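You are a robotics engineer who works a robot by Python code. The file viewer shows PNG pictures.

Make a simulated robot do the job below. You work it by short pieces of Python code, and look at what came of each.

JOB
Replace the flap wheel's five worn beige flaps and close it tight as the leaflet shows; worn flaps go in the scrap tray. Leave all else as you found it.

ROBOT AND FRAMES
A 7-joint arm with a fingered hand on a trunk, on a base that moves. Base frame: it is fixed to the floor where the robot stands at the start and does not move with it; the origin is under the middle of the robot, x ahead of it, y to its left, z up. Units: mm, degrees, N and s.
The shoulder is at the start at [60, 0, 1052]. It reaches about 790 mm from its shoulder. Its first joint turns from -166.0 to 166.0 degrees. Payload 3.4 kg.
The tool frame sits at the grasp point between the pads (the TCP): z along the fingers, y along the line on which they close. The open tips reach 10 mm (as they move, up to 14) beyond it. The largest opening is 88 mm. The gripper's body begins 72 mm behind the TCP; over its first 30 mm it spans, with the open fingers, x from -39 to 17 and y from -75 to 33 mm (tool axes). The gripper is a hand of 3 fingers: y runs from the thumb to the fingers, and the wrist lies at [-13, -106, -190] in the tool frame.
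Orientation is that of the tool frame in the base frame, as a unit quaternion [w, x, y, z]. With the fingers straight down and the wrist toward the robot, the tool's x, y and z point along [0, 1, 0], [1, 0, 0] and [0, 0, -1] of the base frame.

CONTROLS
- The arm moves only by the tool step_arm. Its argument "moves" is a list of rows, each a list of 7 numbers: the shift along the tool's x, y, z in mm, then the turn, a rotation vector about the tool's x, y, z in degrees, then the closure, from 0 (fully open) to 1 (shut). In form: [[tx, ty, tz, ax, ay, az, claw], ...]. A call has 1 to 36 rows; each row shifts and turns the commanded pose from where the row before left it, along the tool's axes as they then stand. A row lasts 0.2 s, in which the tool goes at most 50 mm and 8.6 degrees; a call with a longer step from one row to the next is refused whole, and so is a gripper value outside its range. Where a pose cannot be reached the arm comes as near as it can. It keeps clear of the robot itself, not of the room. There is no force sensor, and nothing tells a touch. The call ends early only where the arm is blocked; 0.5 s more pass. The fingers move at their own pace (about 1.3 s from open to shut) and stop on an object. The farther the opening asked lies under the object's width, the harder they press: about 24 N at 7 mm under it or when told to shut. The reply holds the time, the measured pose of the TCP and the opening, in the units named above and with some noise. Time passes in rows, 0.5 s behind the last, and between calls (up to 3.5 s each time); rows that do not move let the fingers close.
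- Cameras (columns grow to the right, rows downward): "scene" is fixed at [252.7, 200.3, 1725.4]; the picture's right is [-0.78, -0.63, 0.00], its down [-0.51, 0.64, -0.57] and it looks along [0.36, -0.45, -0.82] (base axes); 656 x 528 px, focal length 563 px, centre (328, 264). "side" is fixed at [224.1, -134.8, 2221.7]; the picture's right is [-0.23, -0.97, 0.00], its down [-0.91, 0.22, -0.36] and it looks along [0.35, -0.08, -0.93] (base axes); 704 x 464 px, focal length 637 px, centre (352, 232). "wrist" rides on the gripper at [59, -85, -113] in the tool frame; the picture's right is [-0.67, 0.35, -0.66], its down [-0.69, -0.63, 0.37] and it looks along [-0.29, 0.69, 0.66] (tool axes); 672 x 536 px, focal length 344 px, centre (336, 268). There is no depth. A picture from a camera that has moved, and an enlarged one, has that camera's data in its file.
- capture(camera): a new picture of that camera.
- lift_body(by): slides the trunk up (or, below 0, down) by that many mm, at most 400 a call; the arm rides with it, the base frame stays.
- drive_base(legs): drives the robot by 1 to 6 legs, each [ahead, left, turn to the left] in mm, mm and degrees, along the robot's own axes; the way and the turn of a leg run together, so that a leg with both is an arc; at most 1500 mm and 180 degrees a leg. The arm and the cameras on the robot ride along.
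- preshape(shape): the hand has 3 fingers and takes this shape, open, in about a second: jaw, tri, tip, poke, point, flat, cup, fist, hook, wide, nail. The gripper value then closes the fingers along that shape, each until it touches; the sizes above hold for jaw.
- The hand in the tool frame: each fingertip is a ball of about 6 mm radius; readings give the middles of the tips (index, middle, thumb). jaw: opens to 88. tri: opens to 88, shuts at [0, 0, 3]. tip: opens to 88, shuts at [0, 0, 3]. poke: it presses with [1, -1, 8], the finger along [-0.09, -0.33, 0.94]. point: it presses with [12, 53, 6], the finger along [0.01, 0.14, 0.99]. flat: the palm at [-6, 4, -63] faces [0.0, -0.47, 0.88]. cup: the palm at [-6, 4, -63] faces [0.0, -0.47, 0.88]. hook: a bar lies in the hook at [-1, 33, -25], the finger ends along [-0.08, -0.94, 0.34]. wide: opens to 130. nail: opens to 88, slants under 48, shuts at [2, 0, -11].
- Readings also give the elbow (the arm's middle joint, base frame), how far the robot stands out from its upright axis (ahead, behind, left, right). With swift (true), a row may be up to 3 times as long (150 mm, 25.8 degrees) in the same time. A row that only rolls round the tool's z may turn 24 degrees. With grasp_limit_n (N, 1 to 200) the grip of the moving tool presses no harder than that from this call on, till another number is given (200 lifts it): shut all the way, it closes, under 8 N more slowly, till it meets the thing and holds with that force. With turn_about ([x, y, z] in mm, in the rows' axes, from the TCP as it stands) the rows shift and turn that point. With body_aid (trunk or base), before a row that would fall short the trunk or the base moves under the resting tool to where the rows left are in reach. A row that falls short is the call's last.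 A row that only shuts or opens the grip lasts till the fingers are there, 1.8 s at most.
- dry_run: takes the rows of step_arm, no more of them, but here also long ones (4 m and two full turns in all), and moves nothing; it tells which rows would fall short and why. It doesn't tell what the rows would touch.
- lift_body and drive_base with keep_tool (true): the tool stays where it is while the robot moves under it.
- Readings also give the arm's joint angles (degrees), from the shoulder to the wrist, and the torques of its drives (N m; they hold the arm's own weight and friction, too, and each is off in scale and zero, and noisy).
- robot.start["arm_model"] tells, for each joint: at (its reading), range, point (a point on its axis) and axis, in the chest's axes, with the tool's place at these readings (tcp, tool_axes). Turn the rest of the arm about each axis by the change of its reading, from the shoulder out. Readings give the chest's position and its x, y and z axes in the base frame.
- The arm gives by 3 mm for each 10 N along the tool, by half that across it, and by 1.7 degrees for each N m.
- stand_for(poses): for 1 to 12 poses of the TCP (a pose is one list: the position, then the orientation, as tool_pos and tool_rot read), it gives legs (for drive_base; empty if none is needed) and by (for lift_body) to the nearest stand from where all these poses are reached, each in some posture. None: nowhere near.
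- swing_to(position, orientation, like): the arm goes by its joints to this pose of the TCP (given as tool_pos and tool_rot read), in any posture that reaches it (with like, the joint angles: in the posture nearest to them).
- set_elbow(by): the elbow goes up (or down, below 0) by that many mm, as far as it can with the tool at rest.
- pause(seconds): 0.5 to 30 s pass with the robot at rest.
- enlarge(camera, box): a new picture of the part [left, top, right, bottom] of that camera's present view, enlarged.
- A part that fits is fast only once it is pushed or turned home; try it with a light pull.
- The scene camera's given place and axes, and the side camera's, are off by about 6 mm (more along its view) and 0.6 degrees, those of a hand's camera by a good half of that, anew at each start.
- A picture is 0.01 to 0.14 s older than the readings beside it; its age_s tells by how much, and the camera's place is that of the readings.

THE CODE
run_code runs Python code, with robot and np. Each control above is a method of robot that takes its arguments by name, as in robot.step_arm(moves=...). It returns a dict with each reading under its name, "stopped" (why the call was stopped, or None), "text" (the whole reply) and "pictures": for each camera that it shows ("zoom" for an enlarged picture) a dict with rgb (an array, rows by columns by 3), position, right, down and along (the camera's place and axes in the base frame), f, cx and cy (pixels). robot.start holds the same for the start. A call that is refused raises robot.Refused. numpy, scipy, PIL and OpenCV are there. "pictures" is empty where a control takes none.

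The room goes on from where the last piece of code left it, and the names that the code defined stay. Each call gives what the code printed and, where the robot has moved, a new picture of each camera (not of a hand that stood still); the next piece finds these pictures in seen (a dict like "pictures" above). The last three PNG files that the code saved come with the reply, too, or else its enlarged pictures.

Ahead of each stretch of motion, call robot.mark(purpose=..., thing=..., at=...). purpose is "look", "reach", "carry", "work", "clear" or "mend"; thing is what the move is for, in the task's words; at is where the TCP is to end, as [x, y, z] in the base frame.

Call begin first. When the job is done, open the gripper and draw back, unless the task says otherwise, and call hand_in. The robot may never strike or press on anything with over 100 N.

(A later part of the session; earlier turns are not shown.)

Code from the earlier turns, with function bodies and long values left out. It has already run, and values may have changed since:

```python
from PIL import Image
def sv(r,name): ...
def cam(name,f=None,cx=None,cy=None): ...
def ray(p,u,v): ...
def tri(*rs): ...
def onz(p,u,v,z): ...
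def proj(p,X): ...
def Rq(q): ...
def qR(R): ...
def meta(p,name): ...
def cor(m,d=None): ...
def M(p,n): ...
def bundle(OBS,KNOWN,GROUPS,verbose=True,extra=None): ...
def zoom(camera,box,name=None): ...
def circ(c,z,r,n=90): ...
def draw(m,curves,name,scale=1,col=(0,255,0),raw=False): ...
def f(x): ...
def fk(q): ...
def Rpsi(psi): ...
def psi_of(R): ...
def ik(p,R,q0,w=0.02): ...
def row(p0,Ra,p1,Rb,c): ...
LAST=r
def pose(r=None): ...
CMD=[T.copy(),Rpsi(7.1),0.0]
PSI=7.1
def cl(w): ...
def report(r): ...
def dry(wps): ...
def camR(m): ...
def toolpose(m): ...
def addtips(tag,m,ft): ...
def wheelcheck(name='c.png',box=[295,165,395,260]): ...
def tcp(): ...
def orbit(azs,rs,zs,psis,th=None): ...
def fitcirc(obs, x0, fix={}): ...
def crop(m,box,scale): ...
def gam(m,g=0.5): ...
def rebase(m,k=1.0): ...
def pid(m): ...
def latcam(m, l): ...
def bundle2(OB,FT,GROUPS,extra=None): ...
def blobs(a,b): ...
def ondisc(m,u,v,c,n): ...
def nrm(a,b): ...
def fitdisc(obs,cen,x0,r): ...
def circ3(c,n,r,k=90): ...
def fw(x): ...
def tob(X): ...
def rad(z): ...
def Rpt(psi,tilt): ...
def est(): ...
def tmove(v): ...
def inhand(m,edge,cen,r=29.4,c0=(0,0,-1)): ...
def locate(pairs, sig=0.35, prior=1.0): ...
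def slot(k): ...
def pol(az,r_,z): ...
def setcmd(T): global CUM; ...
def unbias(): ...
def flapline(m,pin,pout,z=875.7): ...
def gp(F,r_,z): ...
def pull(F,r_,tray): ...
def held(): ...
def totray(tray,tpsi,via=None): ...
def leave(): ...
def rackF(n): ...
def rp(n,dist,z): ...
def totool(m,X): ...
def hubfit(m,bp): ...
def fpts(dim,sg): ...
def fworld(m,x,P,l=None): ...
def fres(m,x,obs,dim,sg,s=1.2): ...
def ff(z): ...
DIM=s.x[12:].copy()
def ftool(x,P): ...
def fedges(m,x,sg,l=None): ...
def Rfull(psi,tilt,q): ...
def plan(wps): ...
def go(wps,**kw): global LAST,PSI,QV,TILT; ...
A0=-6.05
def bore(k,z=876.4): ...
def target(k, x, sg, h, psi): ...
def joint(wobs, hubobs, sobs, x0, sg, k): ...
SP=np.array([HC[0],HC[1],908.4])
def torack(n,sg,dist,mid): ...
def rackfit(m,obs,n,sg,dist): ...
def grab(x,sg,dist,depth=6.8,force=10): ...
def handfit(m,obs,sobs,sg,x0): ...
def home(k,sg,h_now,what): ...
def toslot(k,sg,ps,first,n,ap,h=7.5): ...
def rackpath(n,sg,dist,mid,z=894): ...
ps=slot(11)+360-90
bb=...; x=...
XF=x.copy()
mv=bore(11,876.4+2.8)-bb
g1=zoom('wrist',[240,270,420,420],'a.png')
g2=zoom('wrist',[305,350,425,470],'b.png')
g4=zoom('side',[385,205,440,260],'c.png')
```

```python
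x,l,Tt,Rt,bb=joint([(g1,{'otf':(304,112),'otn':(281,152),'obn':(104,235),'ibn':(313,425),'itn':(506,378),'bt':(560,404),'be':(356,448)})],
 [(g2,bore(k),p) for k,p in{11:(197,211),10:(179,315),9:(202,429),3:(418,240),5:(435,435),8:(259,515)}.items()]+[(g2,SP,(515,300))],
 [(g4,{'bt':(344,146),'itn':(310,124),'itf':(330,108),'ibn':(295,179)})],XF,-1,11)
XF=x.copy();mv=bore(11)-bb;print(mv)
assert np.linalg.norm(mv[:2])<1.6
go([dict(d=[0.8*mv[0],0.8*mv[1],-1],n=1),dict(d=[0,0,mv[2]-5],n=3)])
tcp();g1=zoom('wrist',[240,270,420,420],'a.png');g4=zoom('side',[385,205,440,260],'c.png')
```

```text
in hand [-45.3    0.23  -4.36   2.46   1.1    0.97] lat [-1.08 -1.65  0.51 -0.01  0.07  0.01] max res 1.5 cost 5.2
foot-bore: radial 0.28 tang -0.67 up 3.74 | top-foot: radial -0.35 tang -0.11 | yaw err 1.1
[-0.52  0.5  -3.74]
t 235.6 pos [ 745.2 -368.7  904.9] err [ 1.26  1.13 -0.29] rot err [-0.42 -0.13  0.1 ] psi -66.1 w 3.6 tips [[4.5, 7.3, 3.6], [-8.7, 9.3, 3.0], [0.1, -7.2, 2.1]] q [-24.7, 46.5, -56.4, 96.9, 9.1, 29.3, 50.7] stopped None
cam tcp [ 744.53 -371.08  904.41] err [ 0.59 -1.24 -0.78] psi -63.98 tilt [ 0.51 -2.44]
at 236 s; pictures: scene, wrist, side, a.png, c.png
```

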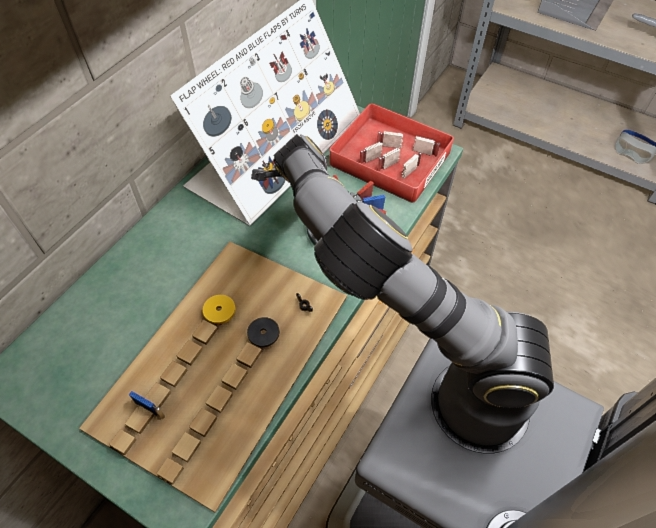

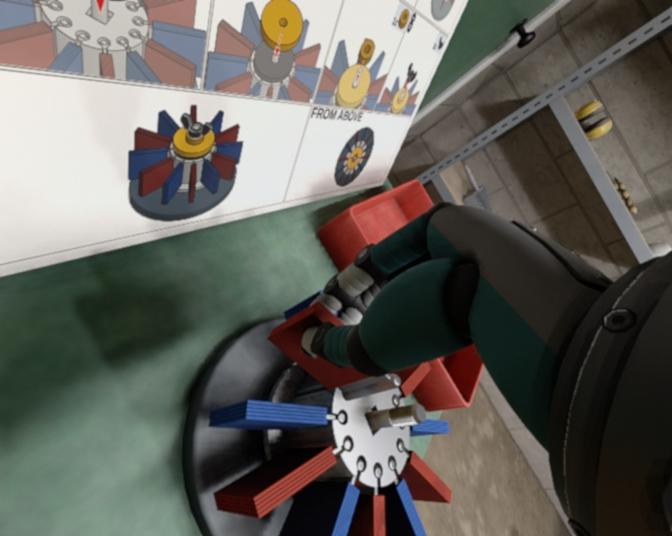

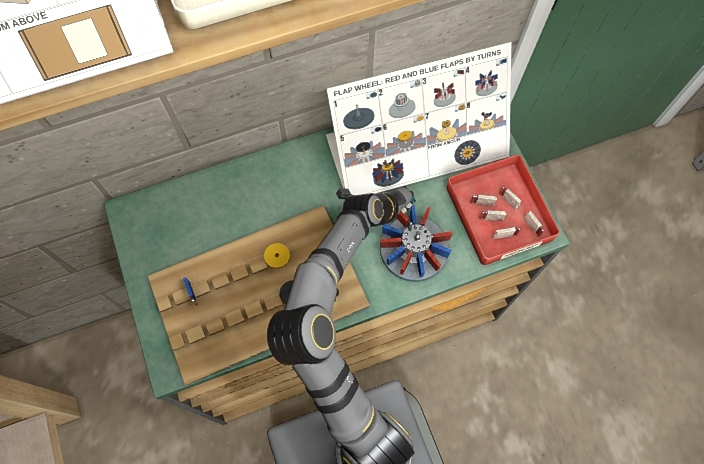

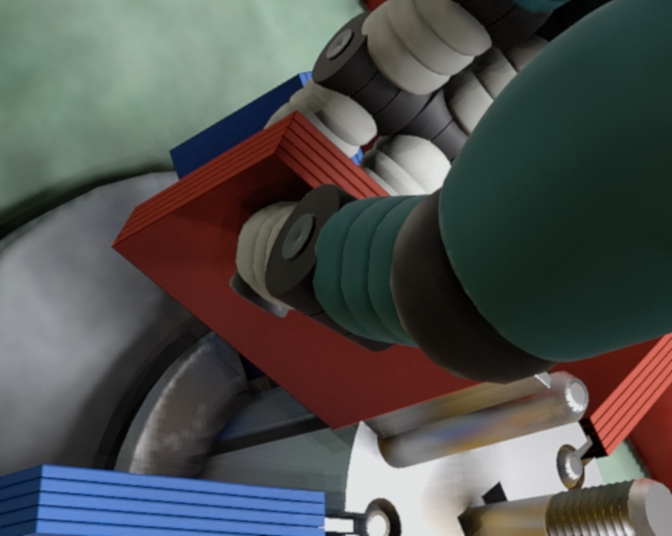

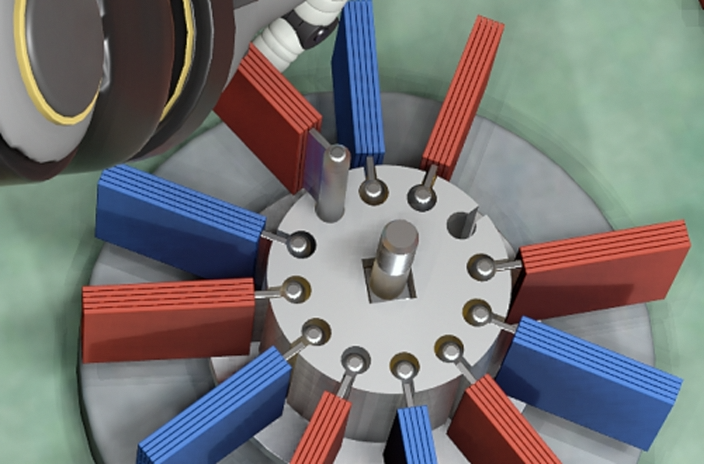

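```python
g2=zoom('wrist',[305,350,425,470],'a.png');g5=zoom('wrist',[318,368,368,418]);Image.fromarray(gam(g5,0.7)['rgb']).save('b.png');g6=zoom('side',[398,216,420,238],'c.png')
```

```text
at 236 s; pictures: a.png, b.png, c.png
```

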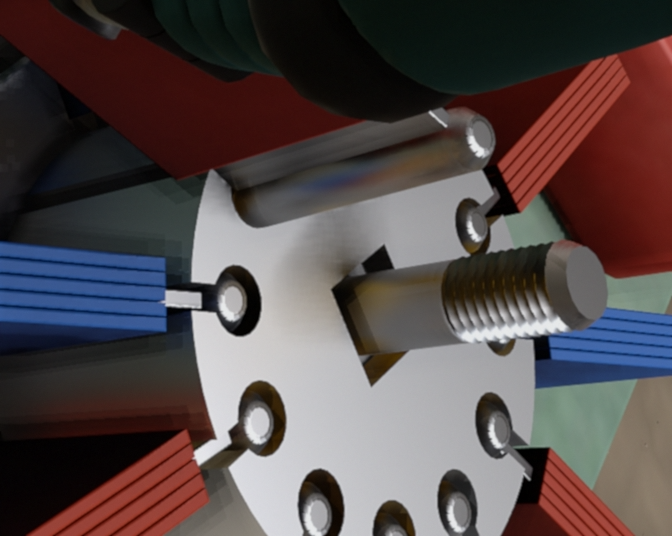

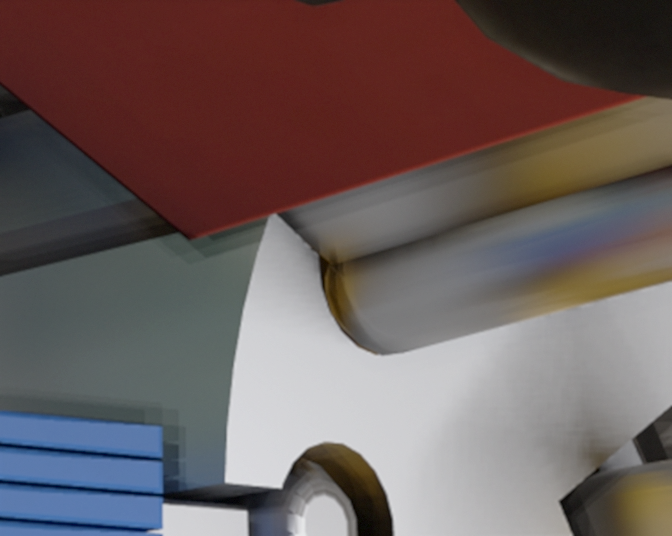

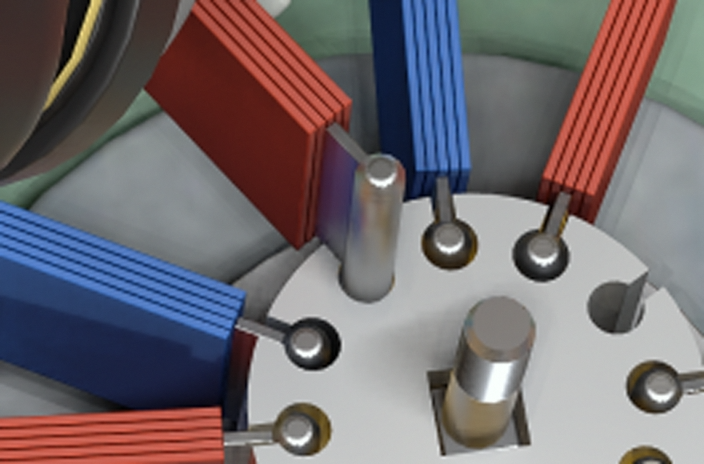

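```python
x0=XF.copy();x0[4]=-3.5;x0[2]=-8
x,l,Tt,Rt,bb=joint([(g1,{'otf':(297,110),'otn':(273,152),'obn':(111,246),'ibn':(335,430),'bt':(576,394)})],
 [(g2,bore(k),p) for k,p in{10:(238,301),9:(262,418),3:(473,228),5:(493,427),8:(320,509)}.items()]+[(g2,SP,(584,284))],
 [(g6,{'bt':(381,169),'itn':(309,137),'itf':(352,104),'ibn':(299,250)})],x0,-1,11)
print(Tt,CMD[0],LAST['joint torques'])
a=np.radians(slot(11));e1=np.array([np.cos(a),np.sin(a),0]);e2=np.array([-np.sin(a),np.cos(a),0])
for u in(3.5,7.3):
    P_=fworld(g1,x,[u,0,37.3],l)-bore(11);print('web foot',u,P_@e1,P_@e2,P_[2])
draw(latcam(gam(g5,0.7),l),fedges(g1,x,-1,l)+[circ(bore(11),876.4,3.95)],'b.png')
```

```text
in hand [-44.4    0.47  -8.02   2.54  -3.02   0.39] lat [ 0.31  1.02  0.3  -0.02  0.02  0.05] max res 1.4 cost 6.5
foot-bore: radial -1.47 tang 0.00 up -2.32 | top-foot: radial 2.50 tang 0.01 | yaw err 1.6
[ 744.84 -370.05  904.71] [ 743.94 -369.83  905.19] [1.01, -9.39, -4.57, -2.51, -0.27, -0.1, -0.01]
web foot 3.5 2.1483262161056786 0.10105869427248287 -0.6133342651772864
web foot 7.3 5.939074404391345 0.20958016459934772 -0.8551012262923905
at 236 s; pictures: b.png
```

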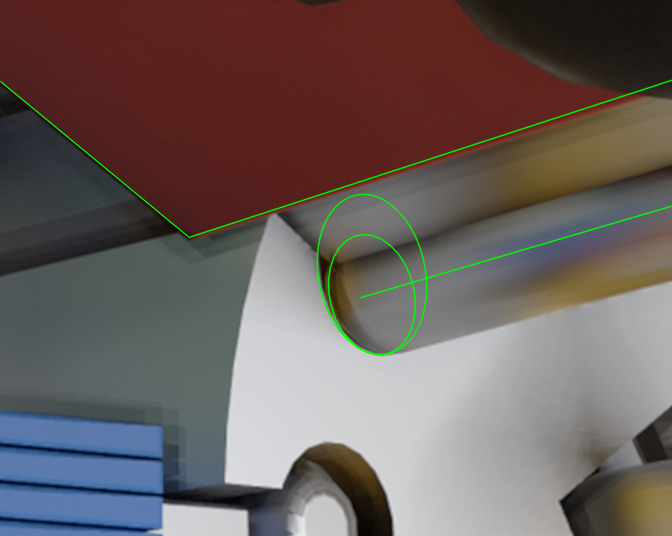

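```python
ps2=PSI-1.6
go([dict(d=-2.7*e2-0.8*e1,psi=ps2,n=2),dict(d=[0,0,-3],n=2)])
tcp();g1=zoom('wrist',[240,270,420,420],'a.png');g2=zoom('wrist',[305,350,425,470],'b.png');g6=zoom('side',[398,216,420,238],'c.png')
```

```text
t 236.8 pos [ 745.  -371.2  902.1] err [ 0.69  1.43 -0.09] rot err [-0.1   0.04  0.17] psi -67.6 w 4.1 tips [[5.0, 7.9, 3.0], [-8.7, 9.3, 3.0], [0.1, -7.2, 2.1]] q [-24.3, 47.5, -56.5, 95.8, 9.6, 30.5, 51.7] stopped None
cam tcp [ 746.   -371.79  903.18] err [1.69 0.83 0.99] psi -65.44 tilt [ 0.34 -2.25]
at 237 s; pictures: scene, wrist, side, a.png, b.png, c.png
```

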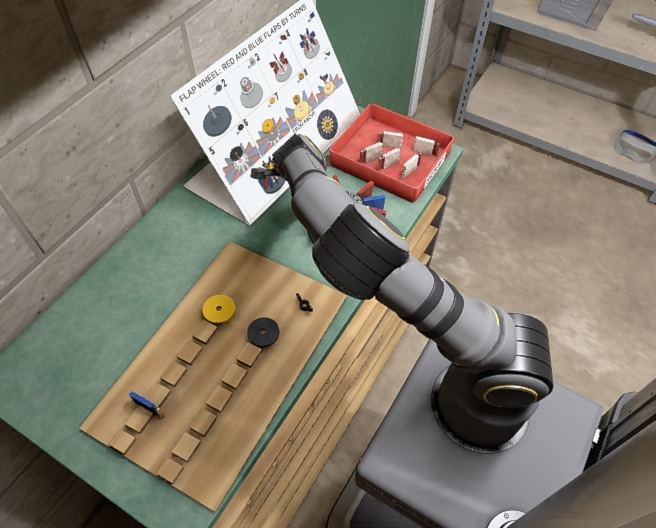

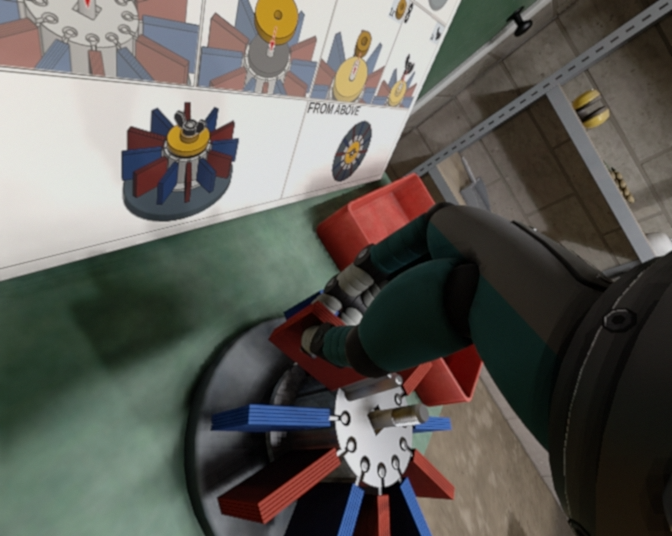

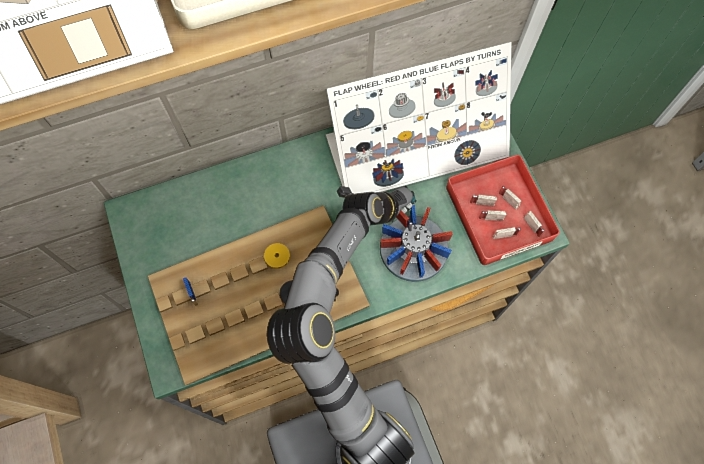

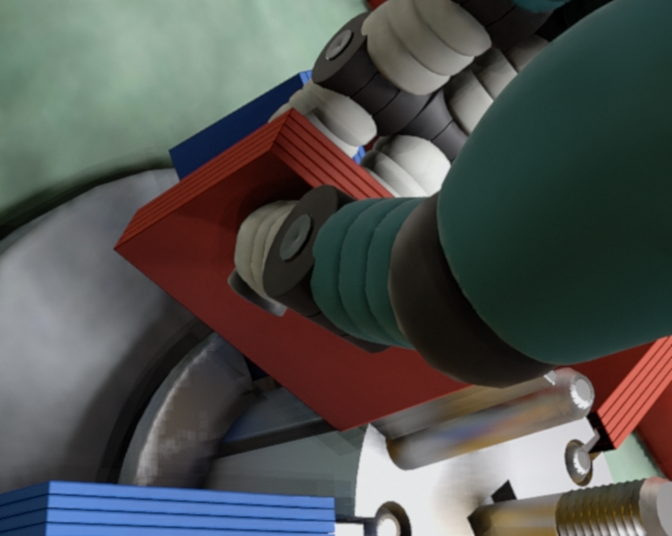

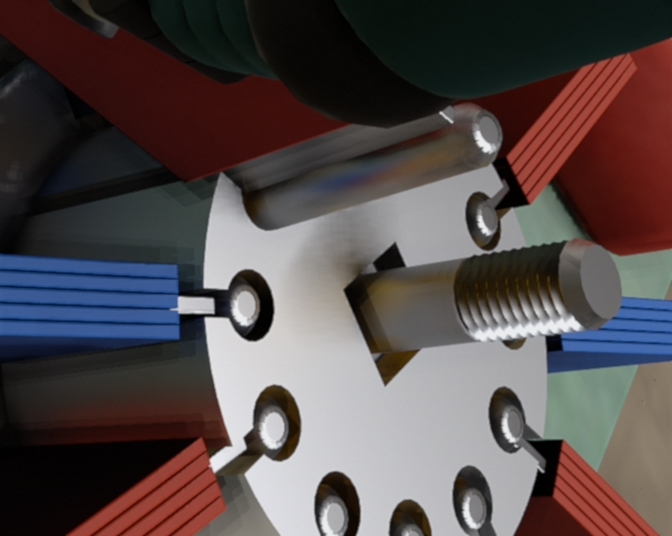

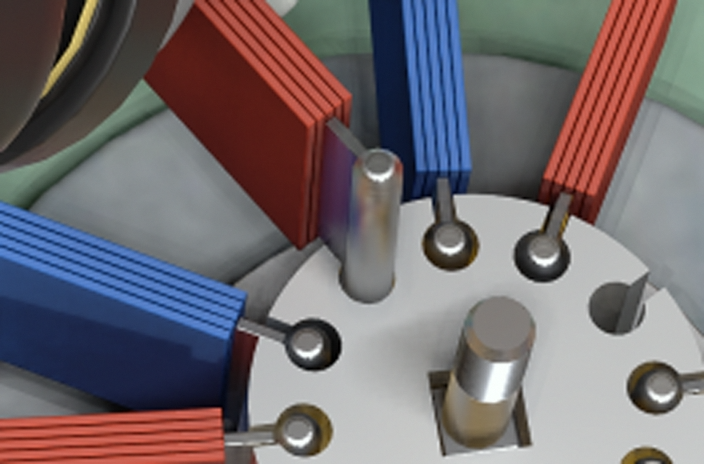

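```python
robot.mark(purpose='mend',thing='new red flap',at=[float(v) for v in CMD[0]+[0,0,7]])
go([dict(d=[0,0,7],n=2)])
tcp();g1=zoom('wrist',[240,270,420,420],'a.png');g2=zoom('wrist',[305,350,425,470],'b.png');g6=zoom('side',[398,216,420,238],'c.png')
```

```text
t 237.5 pos [ 743.9 -370.1  907.8] err [-0.41  2.53 -1.39] rot err [-0.12  0.15  0.05] psi -67.6 w 4.0 tips [[5.0, 7.9, 3.0], [-8.7, 9.3, 3.0], [0.1, -7.2, 2.1]] q [-24.7, 46.9, -57.0, 96.1, 9.2, 31.1, 51.6] stopped None
cam tcp [ 743.72 -371.11  908.22] err [-0.59  1.51 -0.97] psi -65.65 tilt [ 0.18 -2.14]
at 238 s; pictures: scene, wrist, side, a.png, b.png, c.png
```

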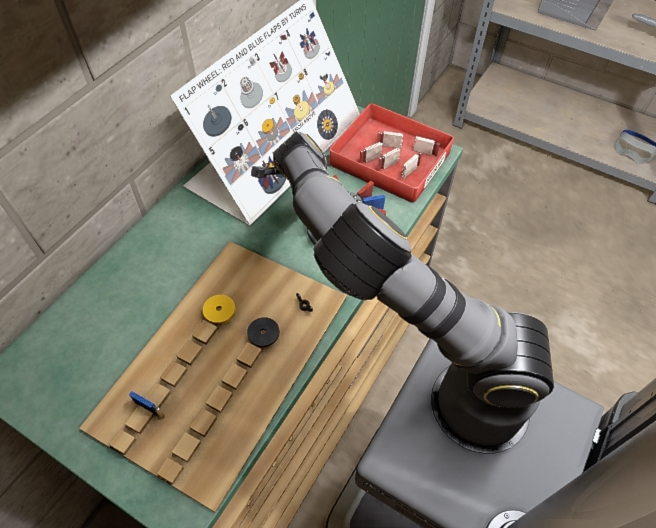

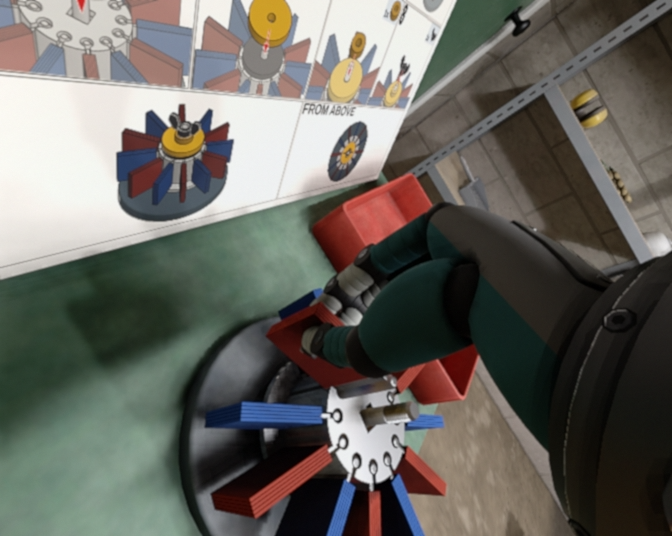

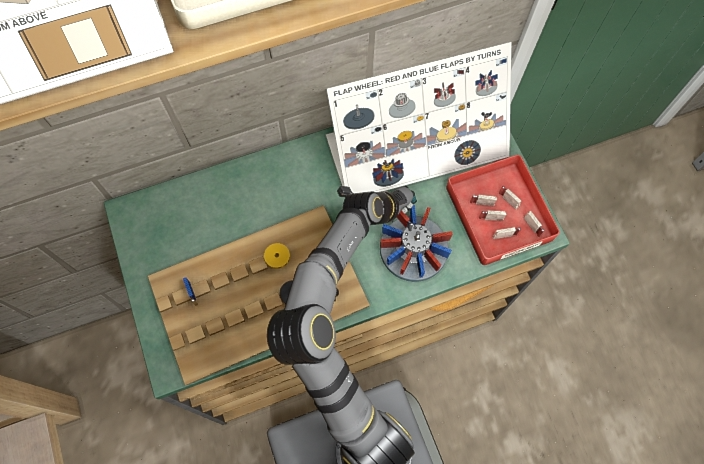

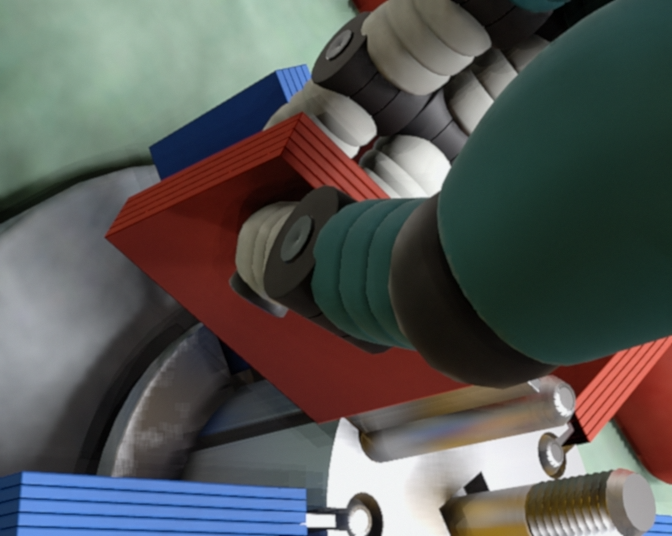

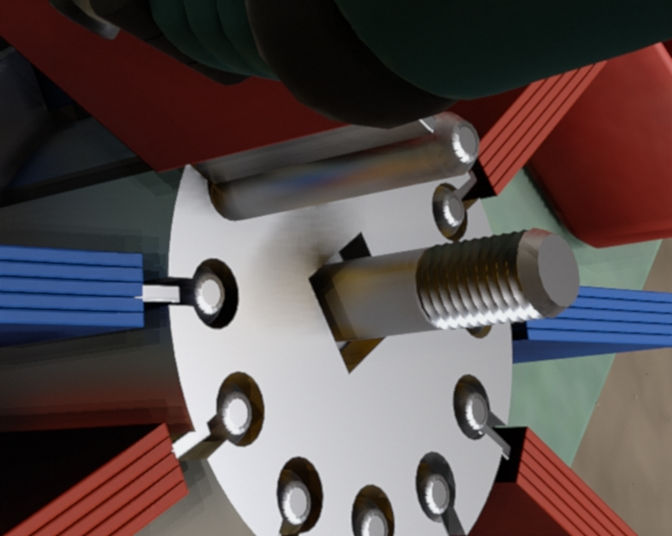

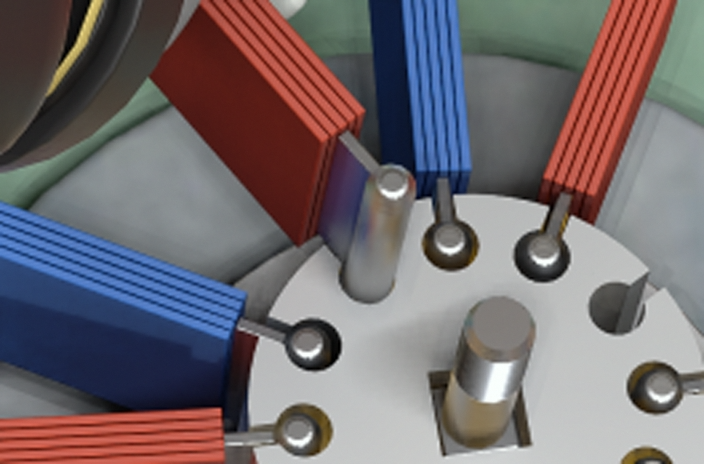

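```python
wo={'otf':(303,112),'otn':(280,152),'obn':(105,237),'ibn':(318,424),'bt':(564,400)}
ho=[(g2,bore(10),(215,294)),(g2,bore(9),(240,409)),(g2,bore(3),(450,211)),(g2,bore(5),(472,406)),(g2,bore(8),(300,494)),(g2,SP,(558,272))]
so=[(g6,{'bt':(393,182),'itn':(322,146),'itf':(365,112),'ibn':(298,246)})]
x,l,Tt,Rt,bb=joint([(g1,wo)],ho,so,XF,-1,11)
print(Tt,LAST['tool_pos'],LAST['fingertips'],LAST['opening'] if 'opening' in LAST else LAST.keys())
draw(g1,fedges(g1,x,-1),'a.png')
draw(g6,fedges(g1,x,-1,l),'b.png')
from PIL import Image
Image.fromarray(g2['rgb']).save('c.png')
```

```text
in hand [-45.21   0.71  -4.99   2.54   0.45   0.4 ] lat [ 0.24 -0.34 -0.5  -0.   -0.01  0.03] max res 1.5 cost 4.6
foot-bore: radial -1.38 tang 0.34 up -2.33 | top-foot: radial 0.17 tang -0.34 | yaw err 0.0
[ 743.96 -371.45  907.73] [743.9, -370.1, 907.8] [[5.0, 7.9, 3.0], [-8.7, 9.3, 3.0], [0.1, -7.2, 2.1]] dict_keys(['stopped', 'text', 'time', 'tool_pos', 'tool_rot', 'grip_width', 'shape', 'fingertips', 'joint angles', 'joint torques', 'elbow', "joints allow a turn about the tool's z of", 'trunk travel left (down, up)', 'robot x, y, heading', 'stands out', 'chest position', 'chest axes', 'pictures'])
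at 238 s; pictures: a.png, b.png, c.png
```

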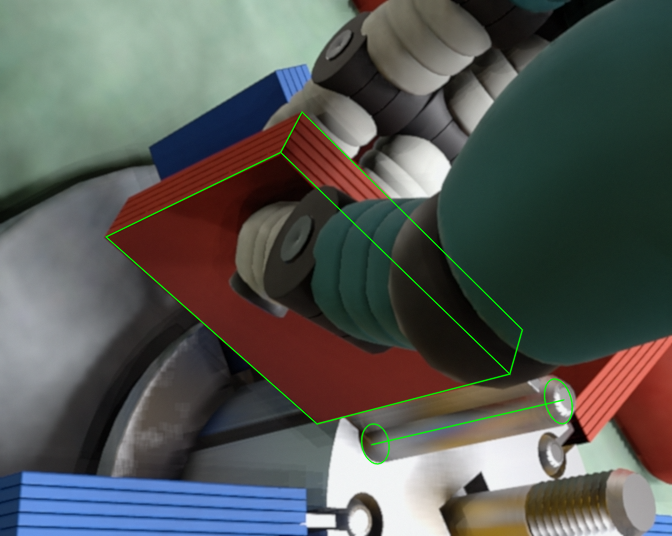

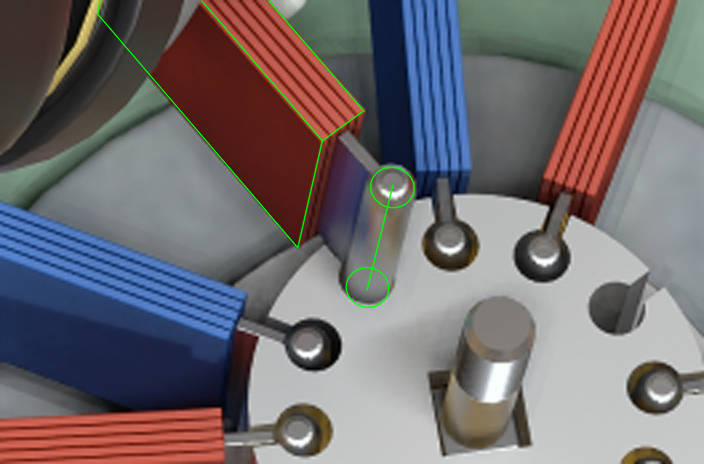

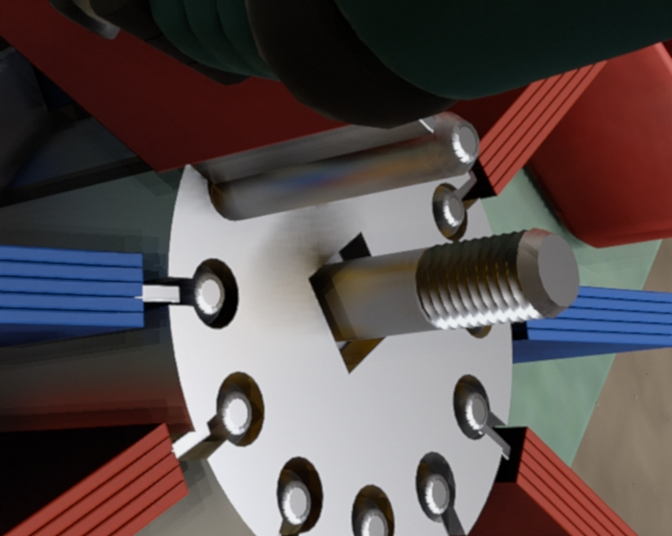

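```python
h1=zoom('wrist',[320,370,380,418]);h2=zoom('side',[404,228,426,246])
def slotcurves(k):
    a=np.radians(A0-30*k);u=np.array([np.cos(a),np.sin(a),0]);v=np.array([-np.sin(a),np.cos(a),0]);b=bore(k)
    return [circ(b,876.4,3.95),np.array([b+3.6*u+1.5*v,b+7.6*u+1.5*v]),np.array([b+3.6*u-1.5*v,b+7.6*u-1.5*v])]
Image.fromarray(h1['rgb']).save('a.png')
draw(latcam(h1,l),slotcurves(11)+slotcurves(10),'b.png')
draw(h2,slotcurves(11)+slotcurves(10),'c.png')
```

```text
at 238 s; pictures: a.png, b.png, c.png
```

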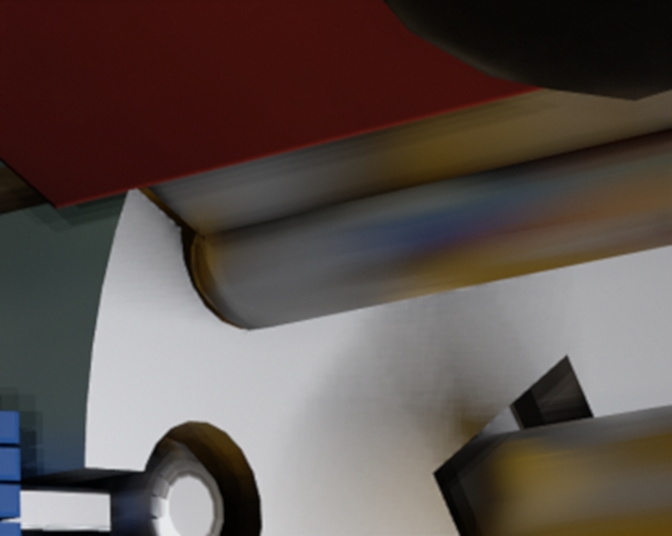

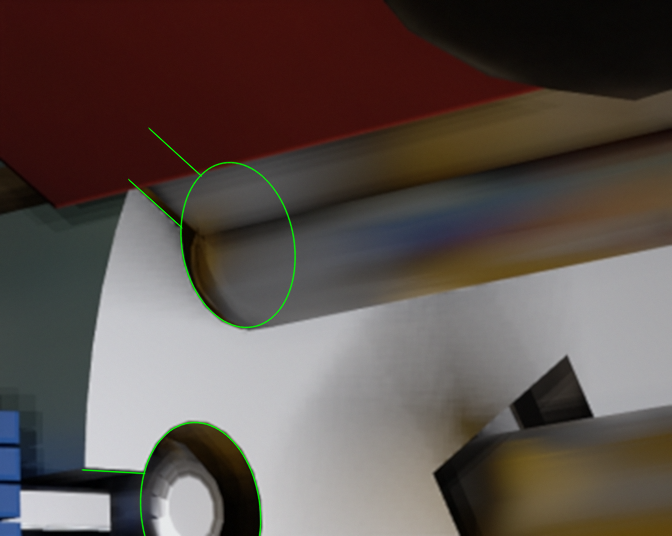

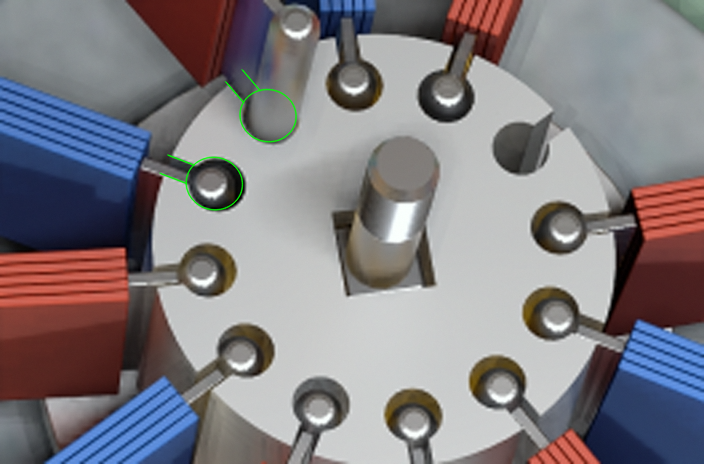

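```python
robot.mark(purpose='carry',thing='new red flap',at=[744.5,-371,869])
go([dict(d=1.0*e1+0.3*e2+[0,0,-9],n=3)]);tcp()
g1=zoom('wrist',[240,270,420,420],'a.png');g2=zoom('wrist',[305,350,425,470],'b.png');g6=zoom('side',[398,220,434,256],'c.png')
draw(g1,fedges(g1,x,-1),'a.png')
```

```text
t 238.7 pos [ 746.9 -369.8  899.1] err [ 1.8   2.15 -1.09] rot err [-0.08 -0.07  0.28] psi -67.6 w 4.2 tips [[5.0, 7.9, 3.0], [-8.7, 9.3, 3.0], [0.1, -7.2, 2.1]] q [-24.2, 47.8, -56.2, 95.8, 9.7, 30.2, 51.9] stopped None
cam tcp [ 746.68 -369.91  900.08] err [ 1.58  2.04 -0.11] psi -65.4 tilt [ 0.34 -2.2 ]
at 239 s; pictures: scene, wrist, side, b.png, c.png, a.png
```

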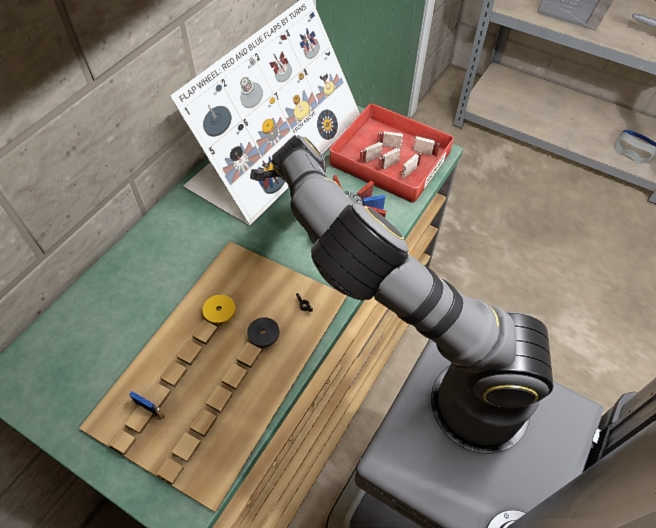

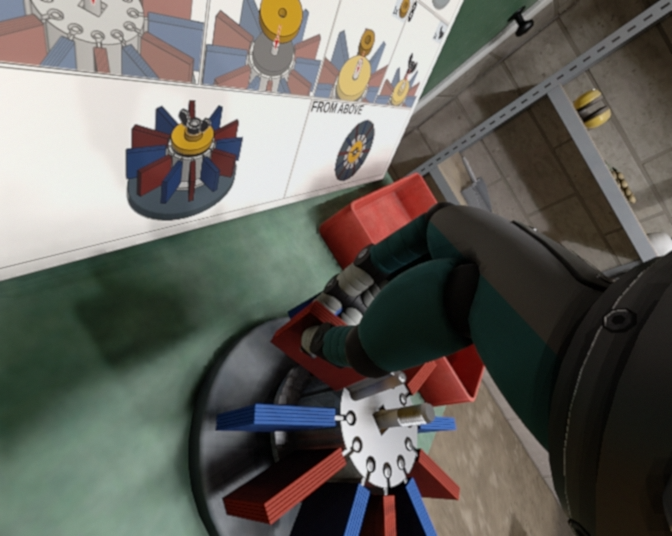

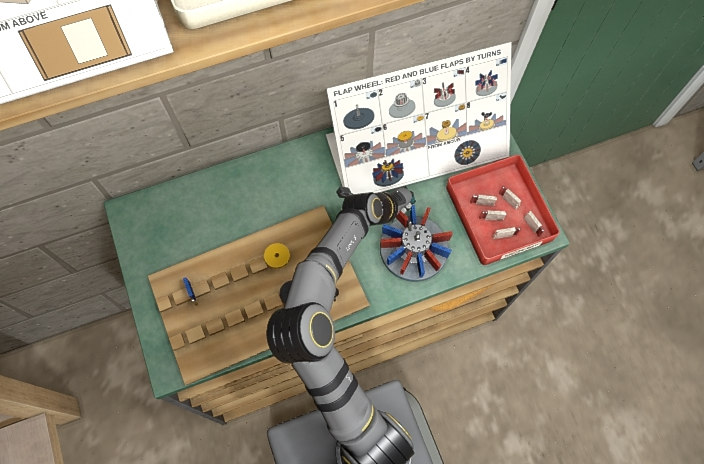

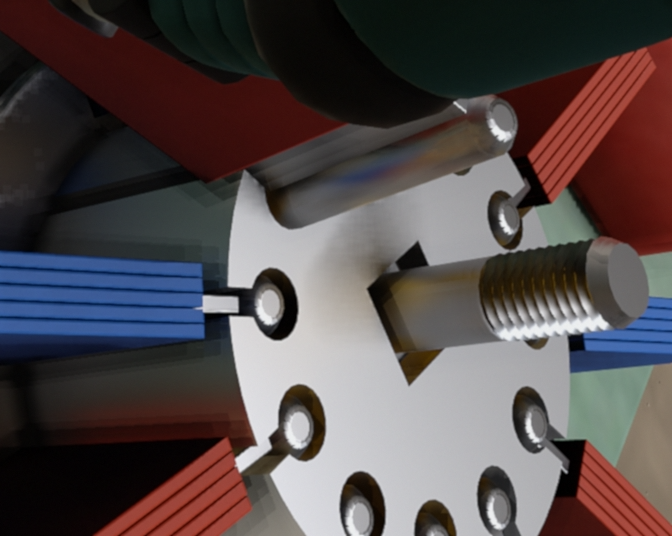

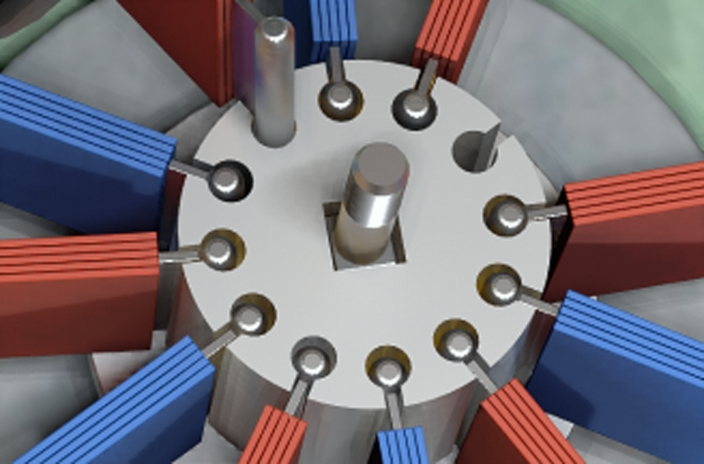

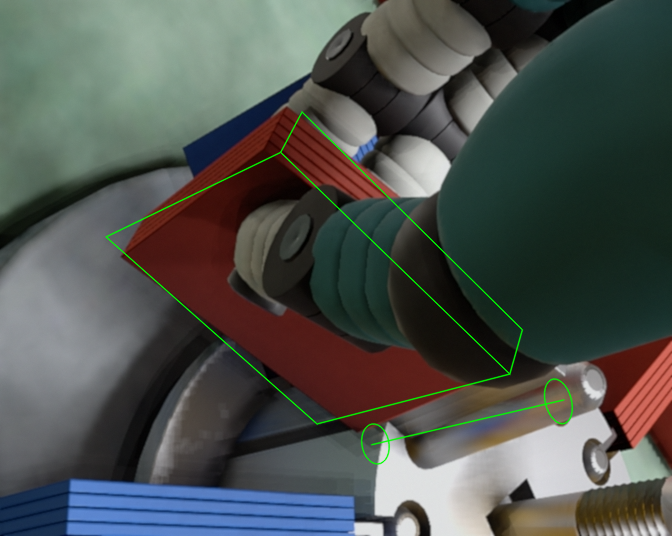

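```python
Image.fromarray(gam(g1,0.6)['rgb']).save('a.png')
h1=zoom('wrist',[325,372,385,420]);h2=zoom('side',[404,219,424,236])
Image.fromarray(h1['rgb']).save('b.png');Image.fromarray(h2['rgb']).save('c.png')
```

```text
at 239 s; pictures: a.png, b.png, c.png
```

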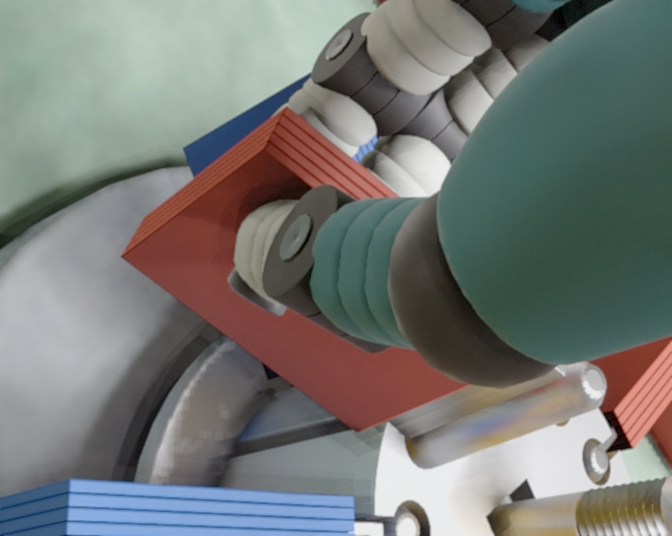

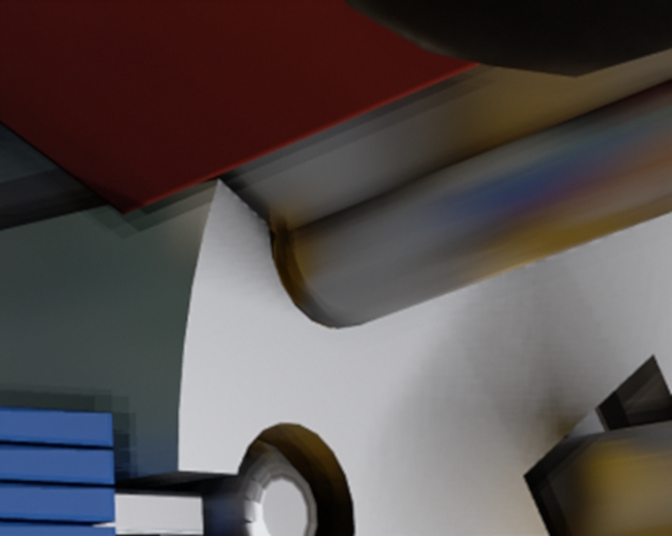

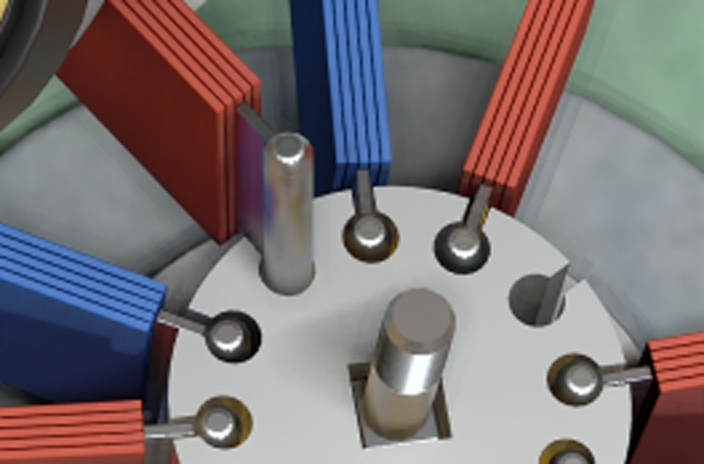

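```python
wo={'otf':(286,107),'otn':(265,148),'obn':(121,256),'ibn':(358,431),'bt':(595,383)}
ho=[(g2,bore(10),(275,303)),(g2,bore(9),(302,422)),(g2,bore(3),(507,219)),(g2,bore(5),(531,417)),(g2,bore(8),(363,510)),(g2,SP,(621,283))]
so=[(h2,{'bt':(288,147),'itn':(221,113),'itf':(261,81),'ibn':(221,245)})]
x0_=x.copy();x0_[4]+=6
x2,l2,Tt,Rt,bb=joint([(g1,wo)],ho,so,x0_,-1,11)
x2,l2,Tt,Rt,bb=joint([(g1,wo)],ho,so,x2,-1,11)
P=fpts(DIM,-1)
for kk in P: 
    X=fworld(g1,x2,P[kk],l2)-bore(11);print(kk,np.round([X@e1,X@e2,X[2]],2))
draw(latcam(h1,l2),slotcurves(11)+slotcurves(10)+fedges(g1,x2,-1,l2),'b.png')
draw(h2,slotcurves(11)+slotcurves(10)+fedges(g1,x2,-1,l2),'c.png')
print(Tt)
```

```text
in hand [-42.99   0.8  -12.01   2.27  -7.65  -0.04] lat [-0.01 -0.53  0.08  0.05  0.01 -0.02] max res 7.1 cost 30.3
foot-bore: radial -1.66 tang -0.09 up -2.58 | top-foot: radial 5.63 tang -0.07 | yaw err 0.5
in hand [-42.84   0.62 -12.3    2.2   -7.69  -0.08] lat [-0.1  -0.69 -0.06  0.05  0.   -0.02] max res 2.0 cost 6.6
foot-bore: radial -1.68 tang -0.06 up -2.45 | top-foot: radial 5.65 tang -0.02 | yaw err 0.6
bt [ 3.97 -0.07 36.37]
bb [-1.68 -0.06 -2.45]
otn [59.45  4.15 28.53]
otf [59.52 -3.23 28.51]
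obn [ 53.77   4.17 -10.51]
obf [ 53.84  -3.21 -10.53]
itn [14.75  3.72 35.03]
itf [14.82 -3.66 35.01]
ibn [ 9.08  3.74 -4.01]
ibf [ 9.14 -3.64 -4.03]
[ 746.58 -370.6   900.02]
at 239 s; pictures: b.png, c.png
```

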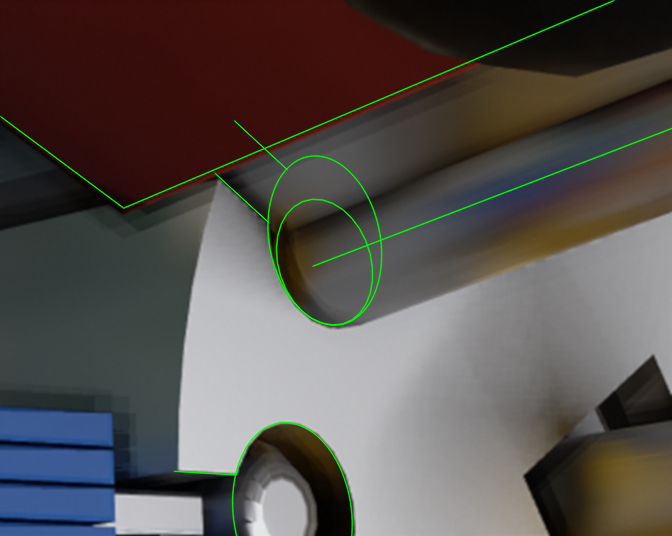

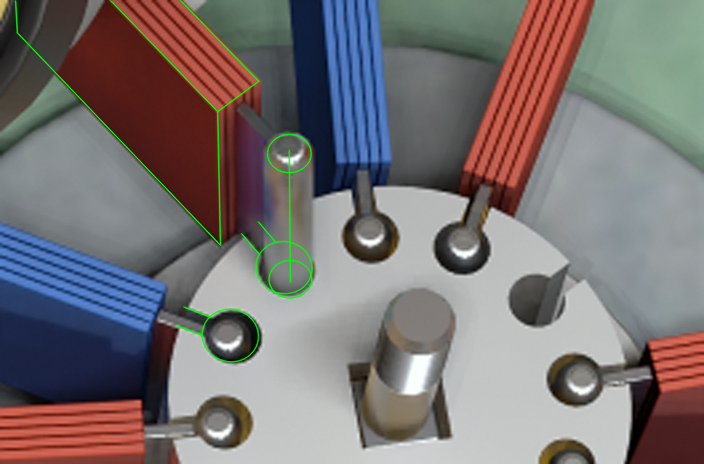

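```python
robot.mark(purpose='mend',thing='new red flap',at=[746,-371,908])
go([dict(d=-0.9*e1+[0,0,8.5],n=2),dict(n=1),dict(d=2.3*e1,n=1)]);tcp()
g1=zoom('wrist',[240,270,420,420]);g2=zoom('wrist',[305,350,425,470],'b.png');h2=zoom('side',[404,219,424,236],'c.png')
draw(gam(g1,0.7),fedges(g1,x,-1),'a.png')
```

```text
t 239.9 pos [ 745.6 -371.2  906.3] err [-0.78  0.18 -2.39] rot err [-0.12  0.15  0.05] psi -67.6 w 4.1 tips [[3.4, 8.3, 3.3], [-8.7, 9.3, 3.0], [-0.1, -8.2, 2.2]] q [-24.4, 47.0, -56.7, 95.7, 9.3, 31.2, 51.7] stopped None
cam tcp [ 745.33 -371.17  906.51] err [-1.04  0.21 -2.19] psi -65.57 tilt [ 0.32 -2.21]
at 240 s; pictures: scene, wrist, side, b.png, c.png, a.png
```

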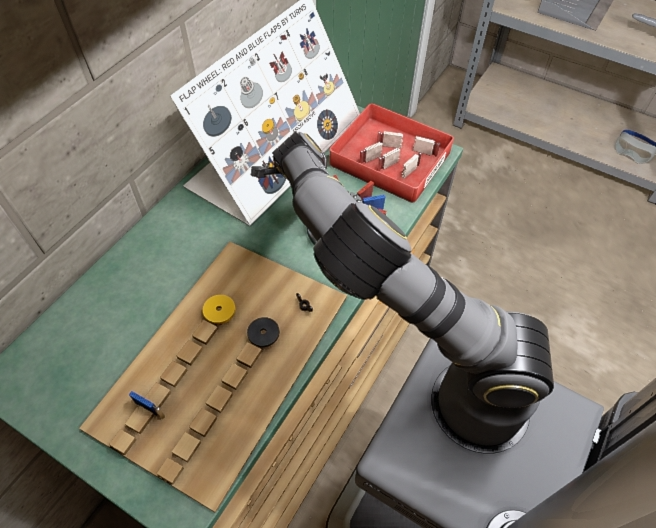

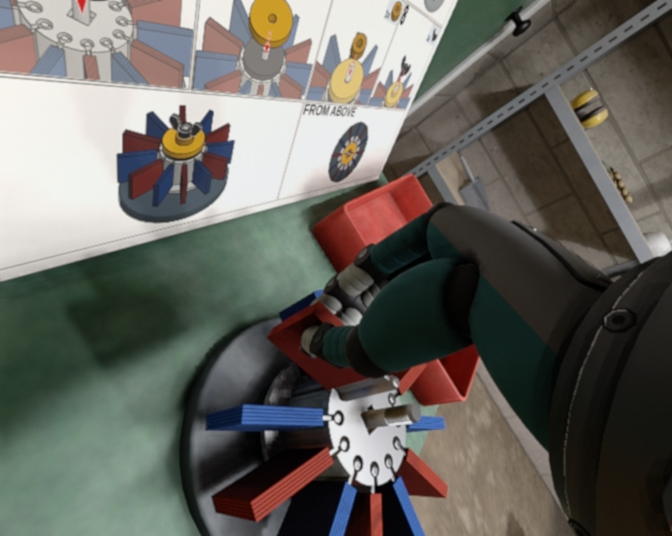

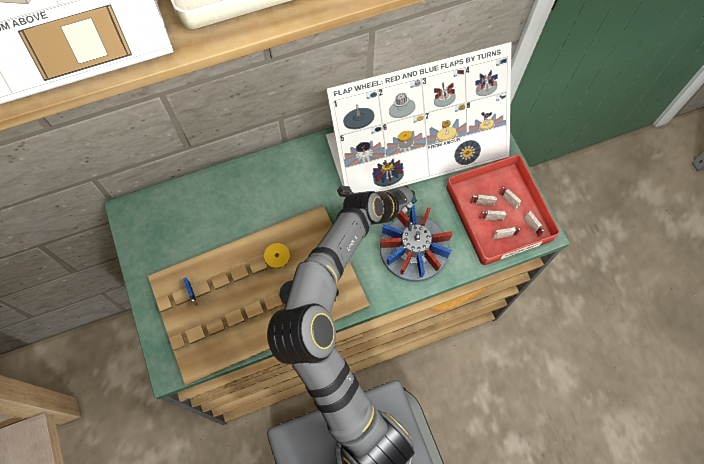

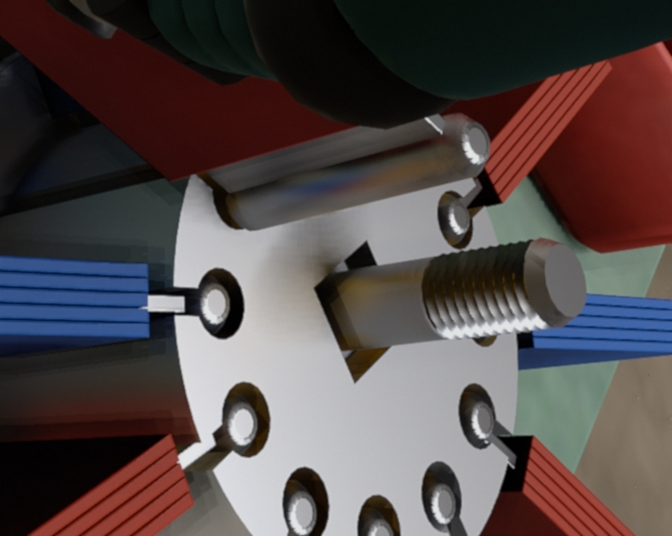

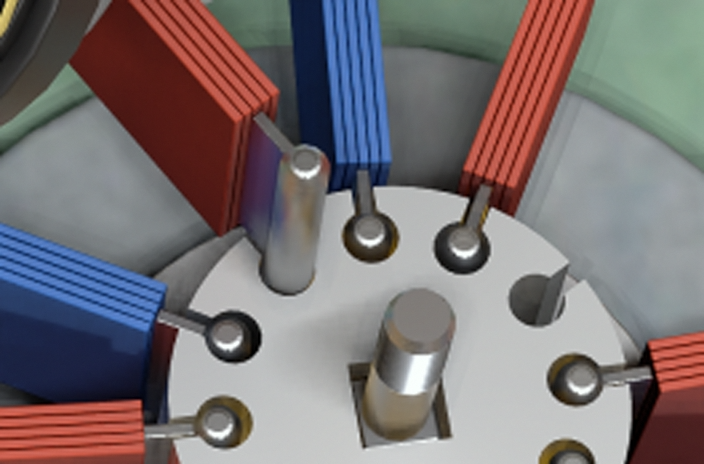

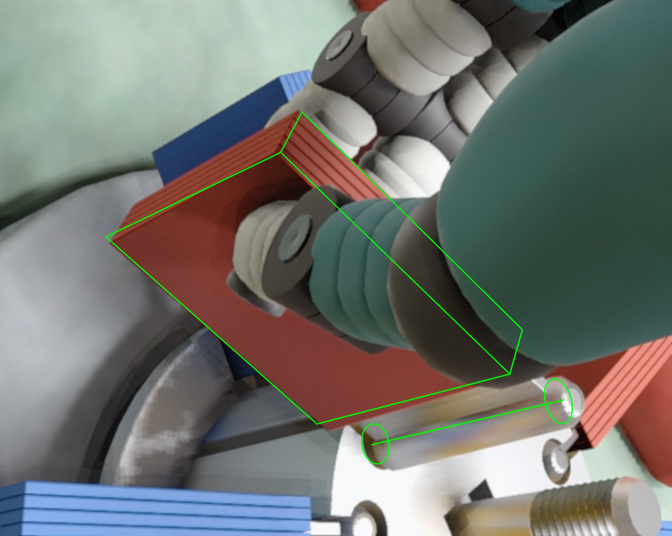

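```python
wo={'otf':(299,112),'otn':(277,152),'obn':(109,241),'ibn':(327,429),'bt':(570,401)}
ho=[(g2,bore(10),(221,303)),(g2,bore(9),(246,419)),(g2,bore(3),(456,219)),(g2,bore(5),(478,415)),(g2,bore(8),(306,505)),(g2,SP,(564,282))]
so=[(h2,{'bt':(306,160),'itn':(237,124),'itf':(278,92),'ibn':(223,237)})]
x3,l3,Tt,Rt,bb=joint([(g1,wo)],ho,so,x,-1,11)
x3,l3,Tt,Rt,bb=joint([(g1,wo)],ho,so,x3,-1,11)
for kk in P: 
    X=fworld(g1,x3,P[kk],l3)-bore(11);print(kk,np.round([X@e1,X@e2,X[2]],2))
h1=zoom('wrist',[320,372,380,420],'a.png')
draw(latcam(h1,l3),slotcurves(11)+slotcurves(10)+fedges(g1,x3,-1,l3),'b.png')
draw(h2,slotcurves(11)+slotcurves(10)+fedges(g1,x3,-1,l3),'c.png')
print(Tt)
```

```text
in hand [-44.91   0.12  -6.56   2.24  -1.55   0.99] lat [-0.18 -0.4   0.85  0.    0.07  0.  ] max res 2.0 cost 7.1
foot-bore: radial -1.37 tang 0.09 up -1.14 | top-foot: radial 1.52 tang -0.09 | yaw err -0.6
in hand [-44.82   0.01  -6.74   2.19  -1.57   0.96] lat [-0.24 -0.5   0.76  0.    0.07  0.  ] max res 1.9 cost 5.3
foot-bore: radial -1.38 tang 0.11 up -1.06 | top-foot: radial 1.53 tang -0.05 | yaw err -0.5
bt [ 0.15  0.05 38.14]
bb [-1.38  0.11 -1.06]
otn [56.22  3.23 36.18]
otf [56.15 -4.15 36.17]
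obn [54.68  3.28 -3.25]
obf [54.61 -4.1  -3.25]
itn [11.08  3.64 37.94]
itf [11.01 -3.74 37.93]
ibn [ 9.54  3.7  -1.48]
ibf [ 9.47 -3.68 -1.49]
[ 745.1  -371.67  907.27]
at 240 s; pictures: a.png, b.png, c.png
```

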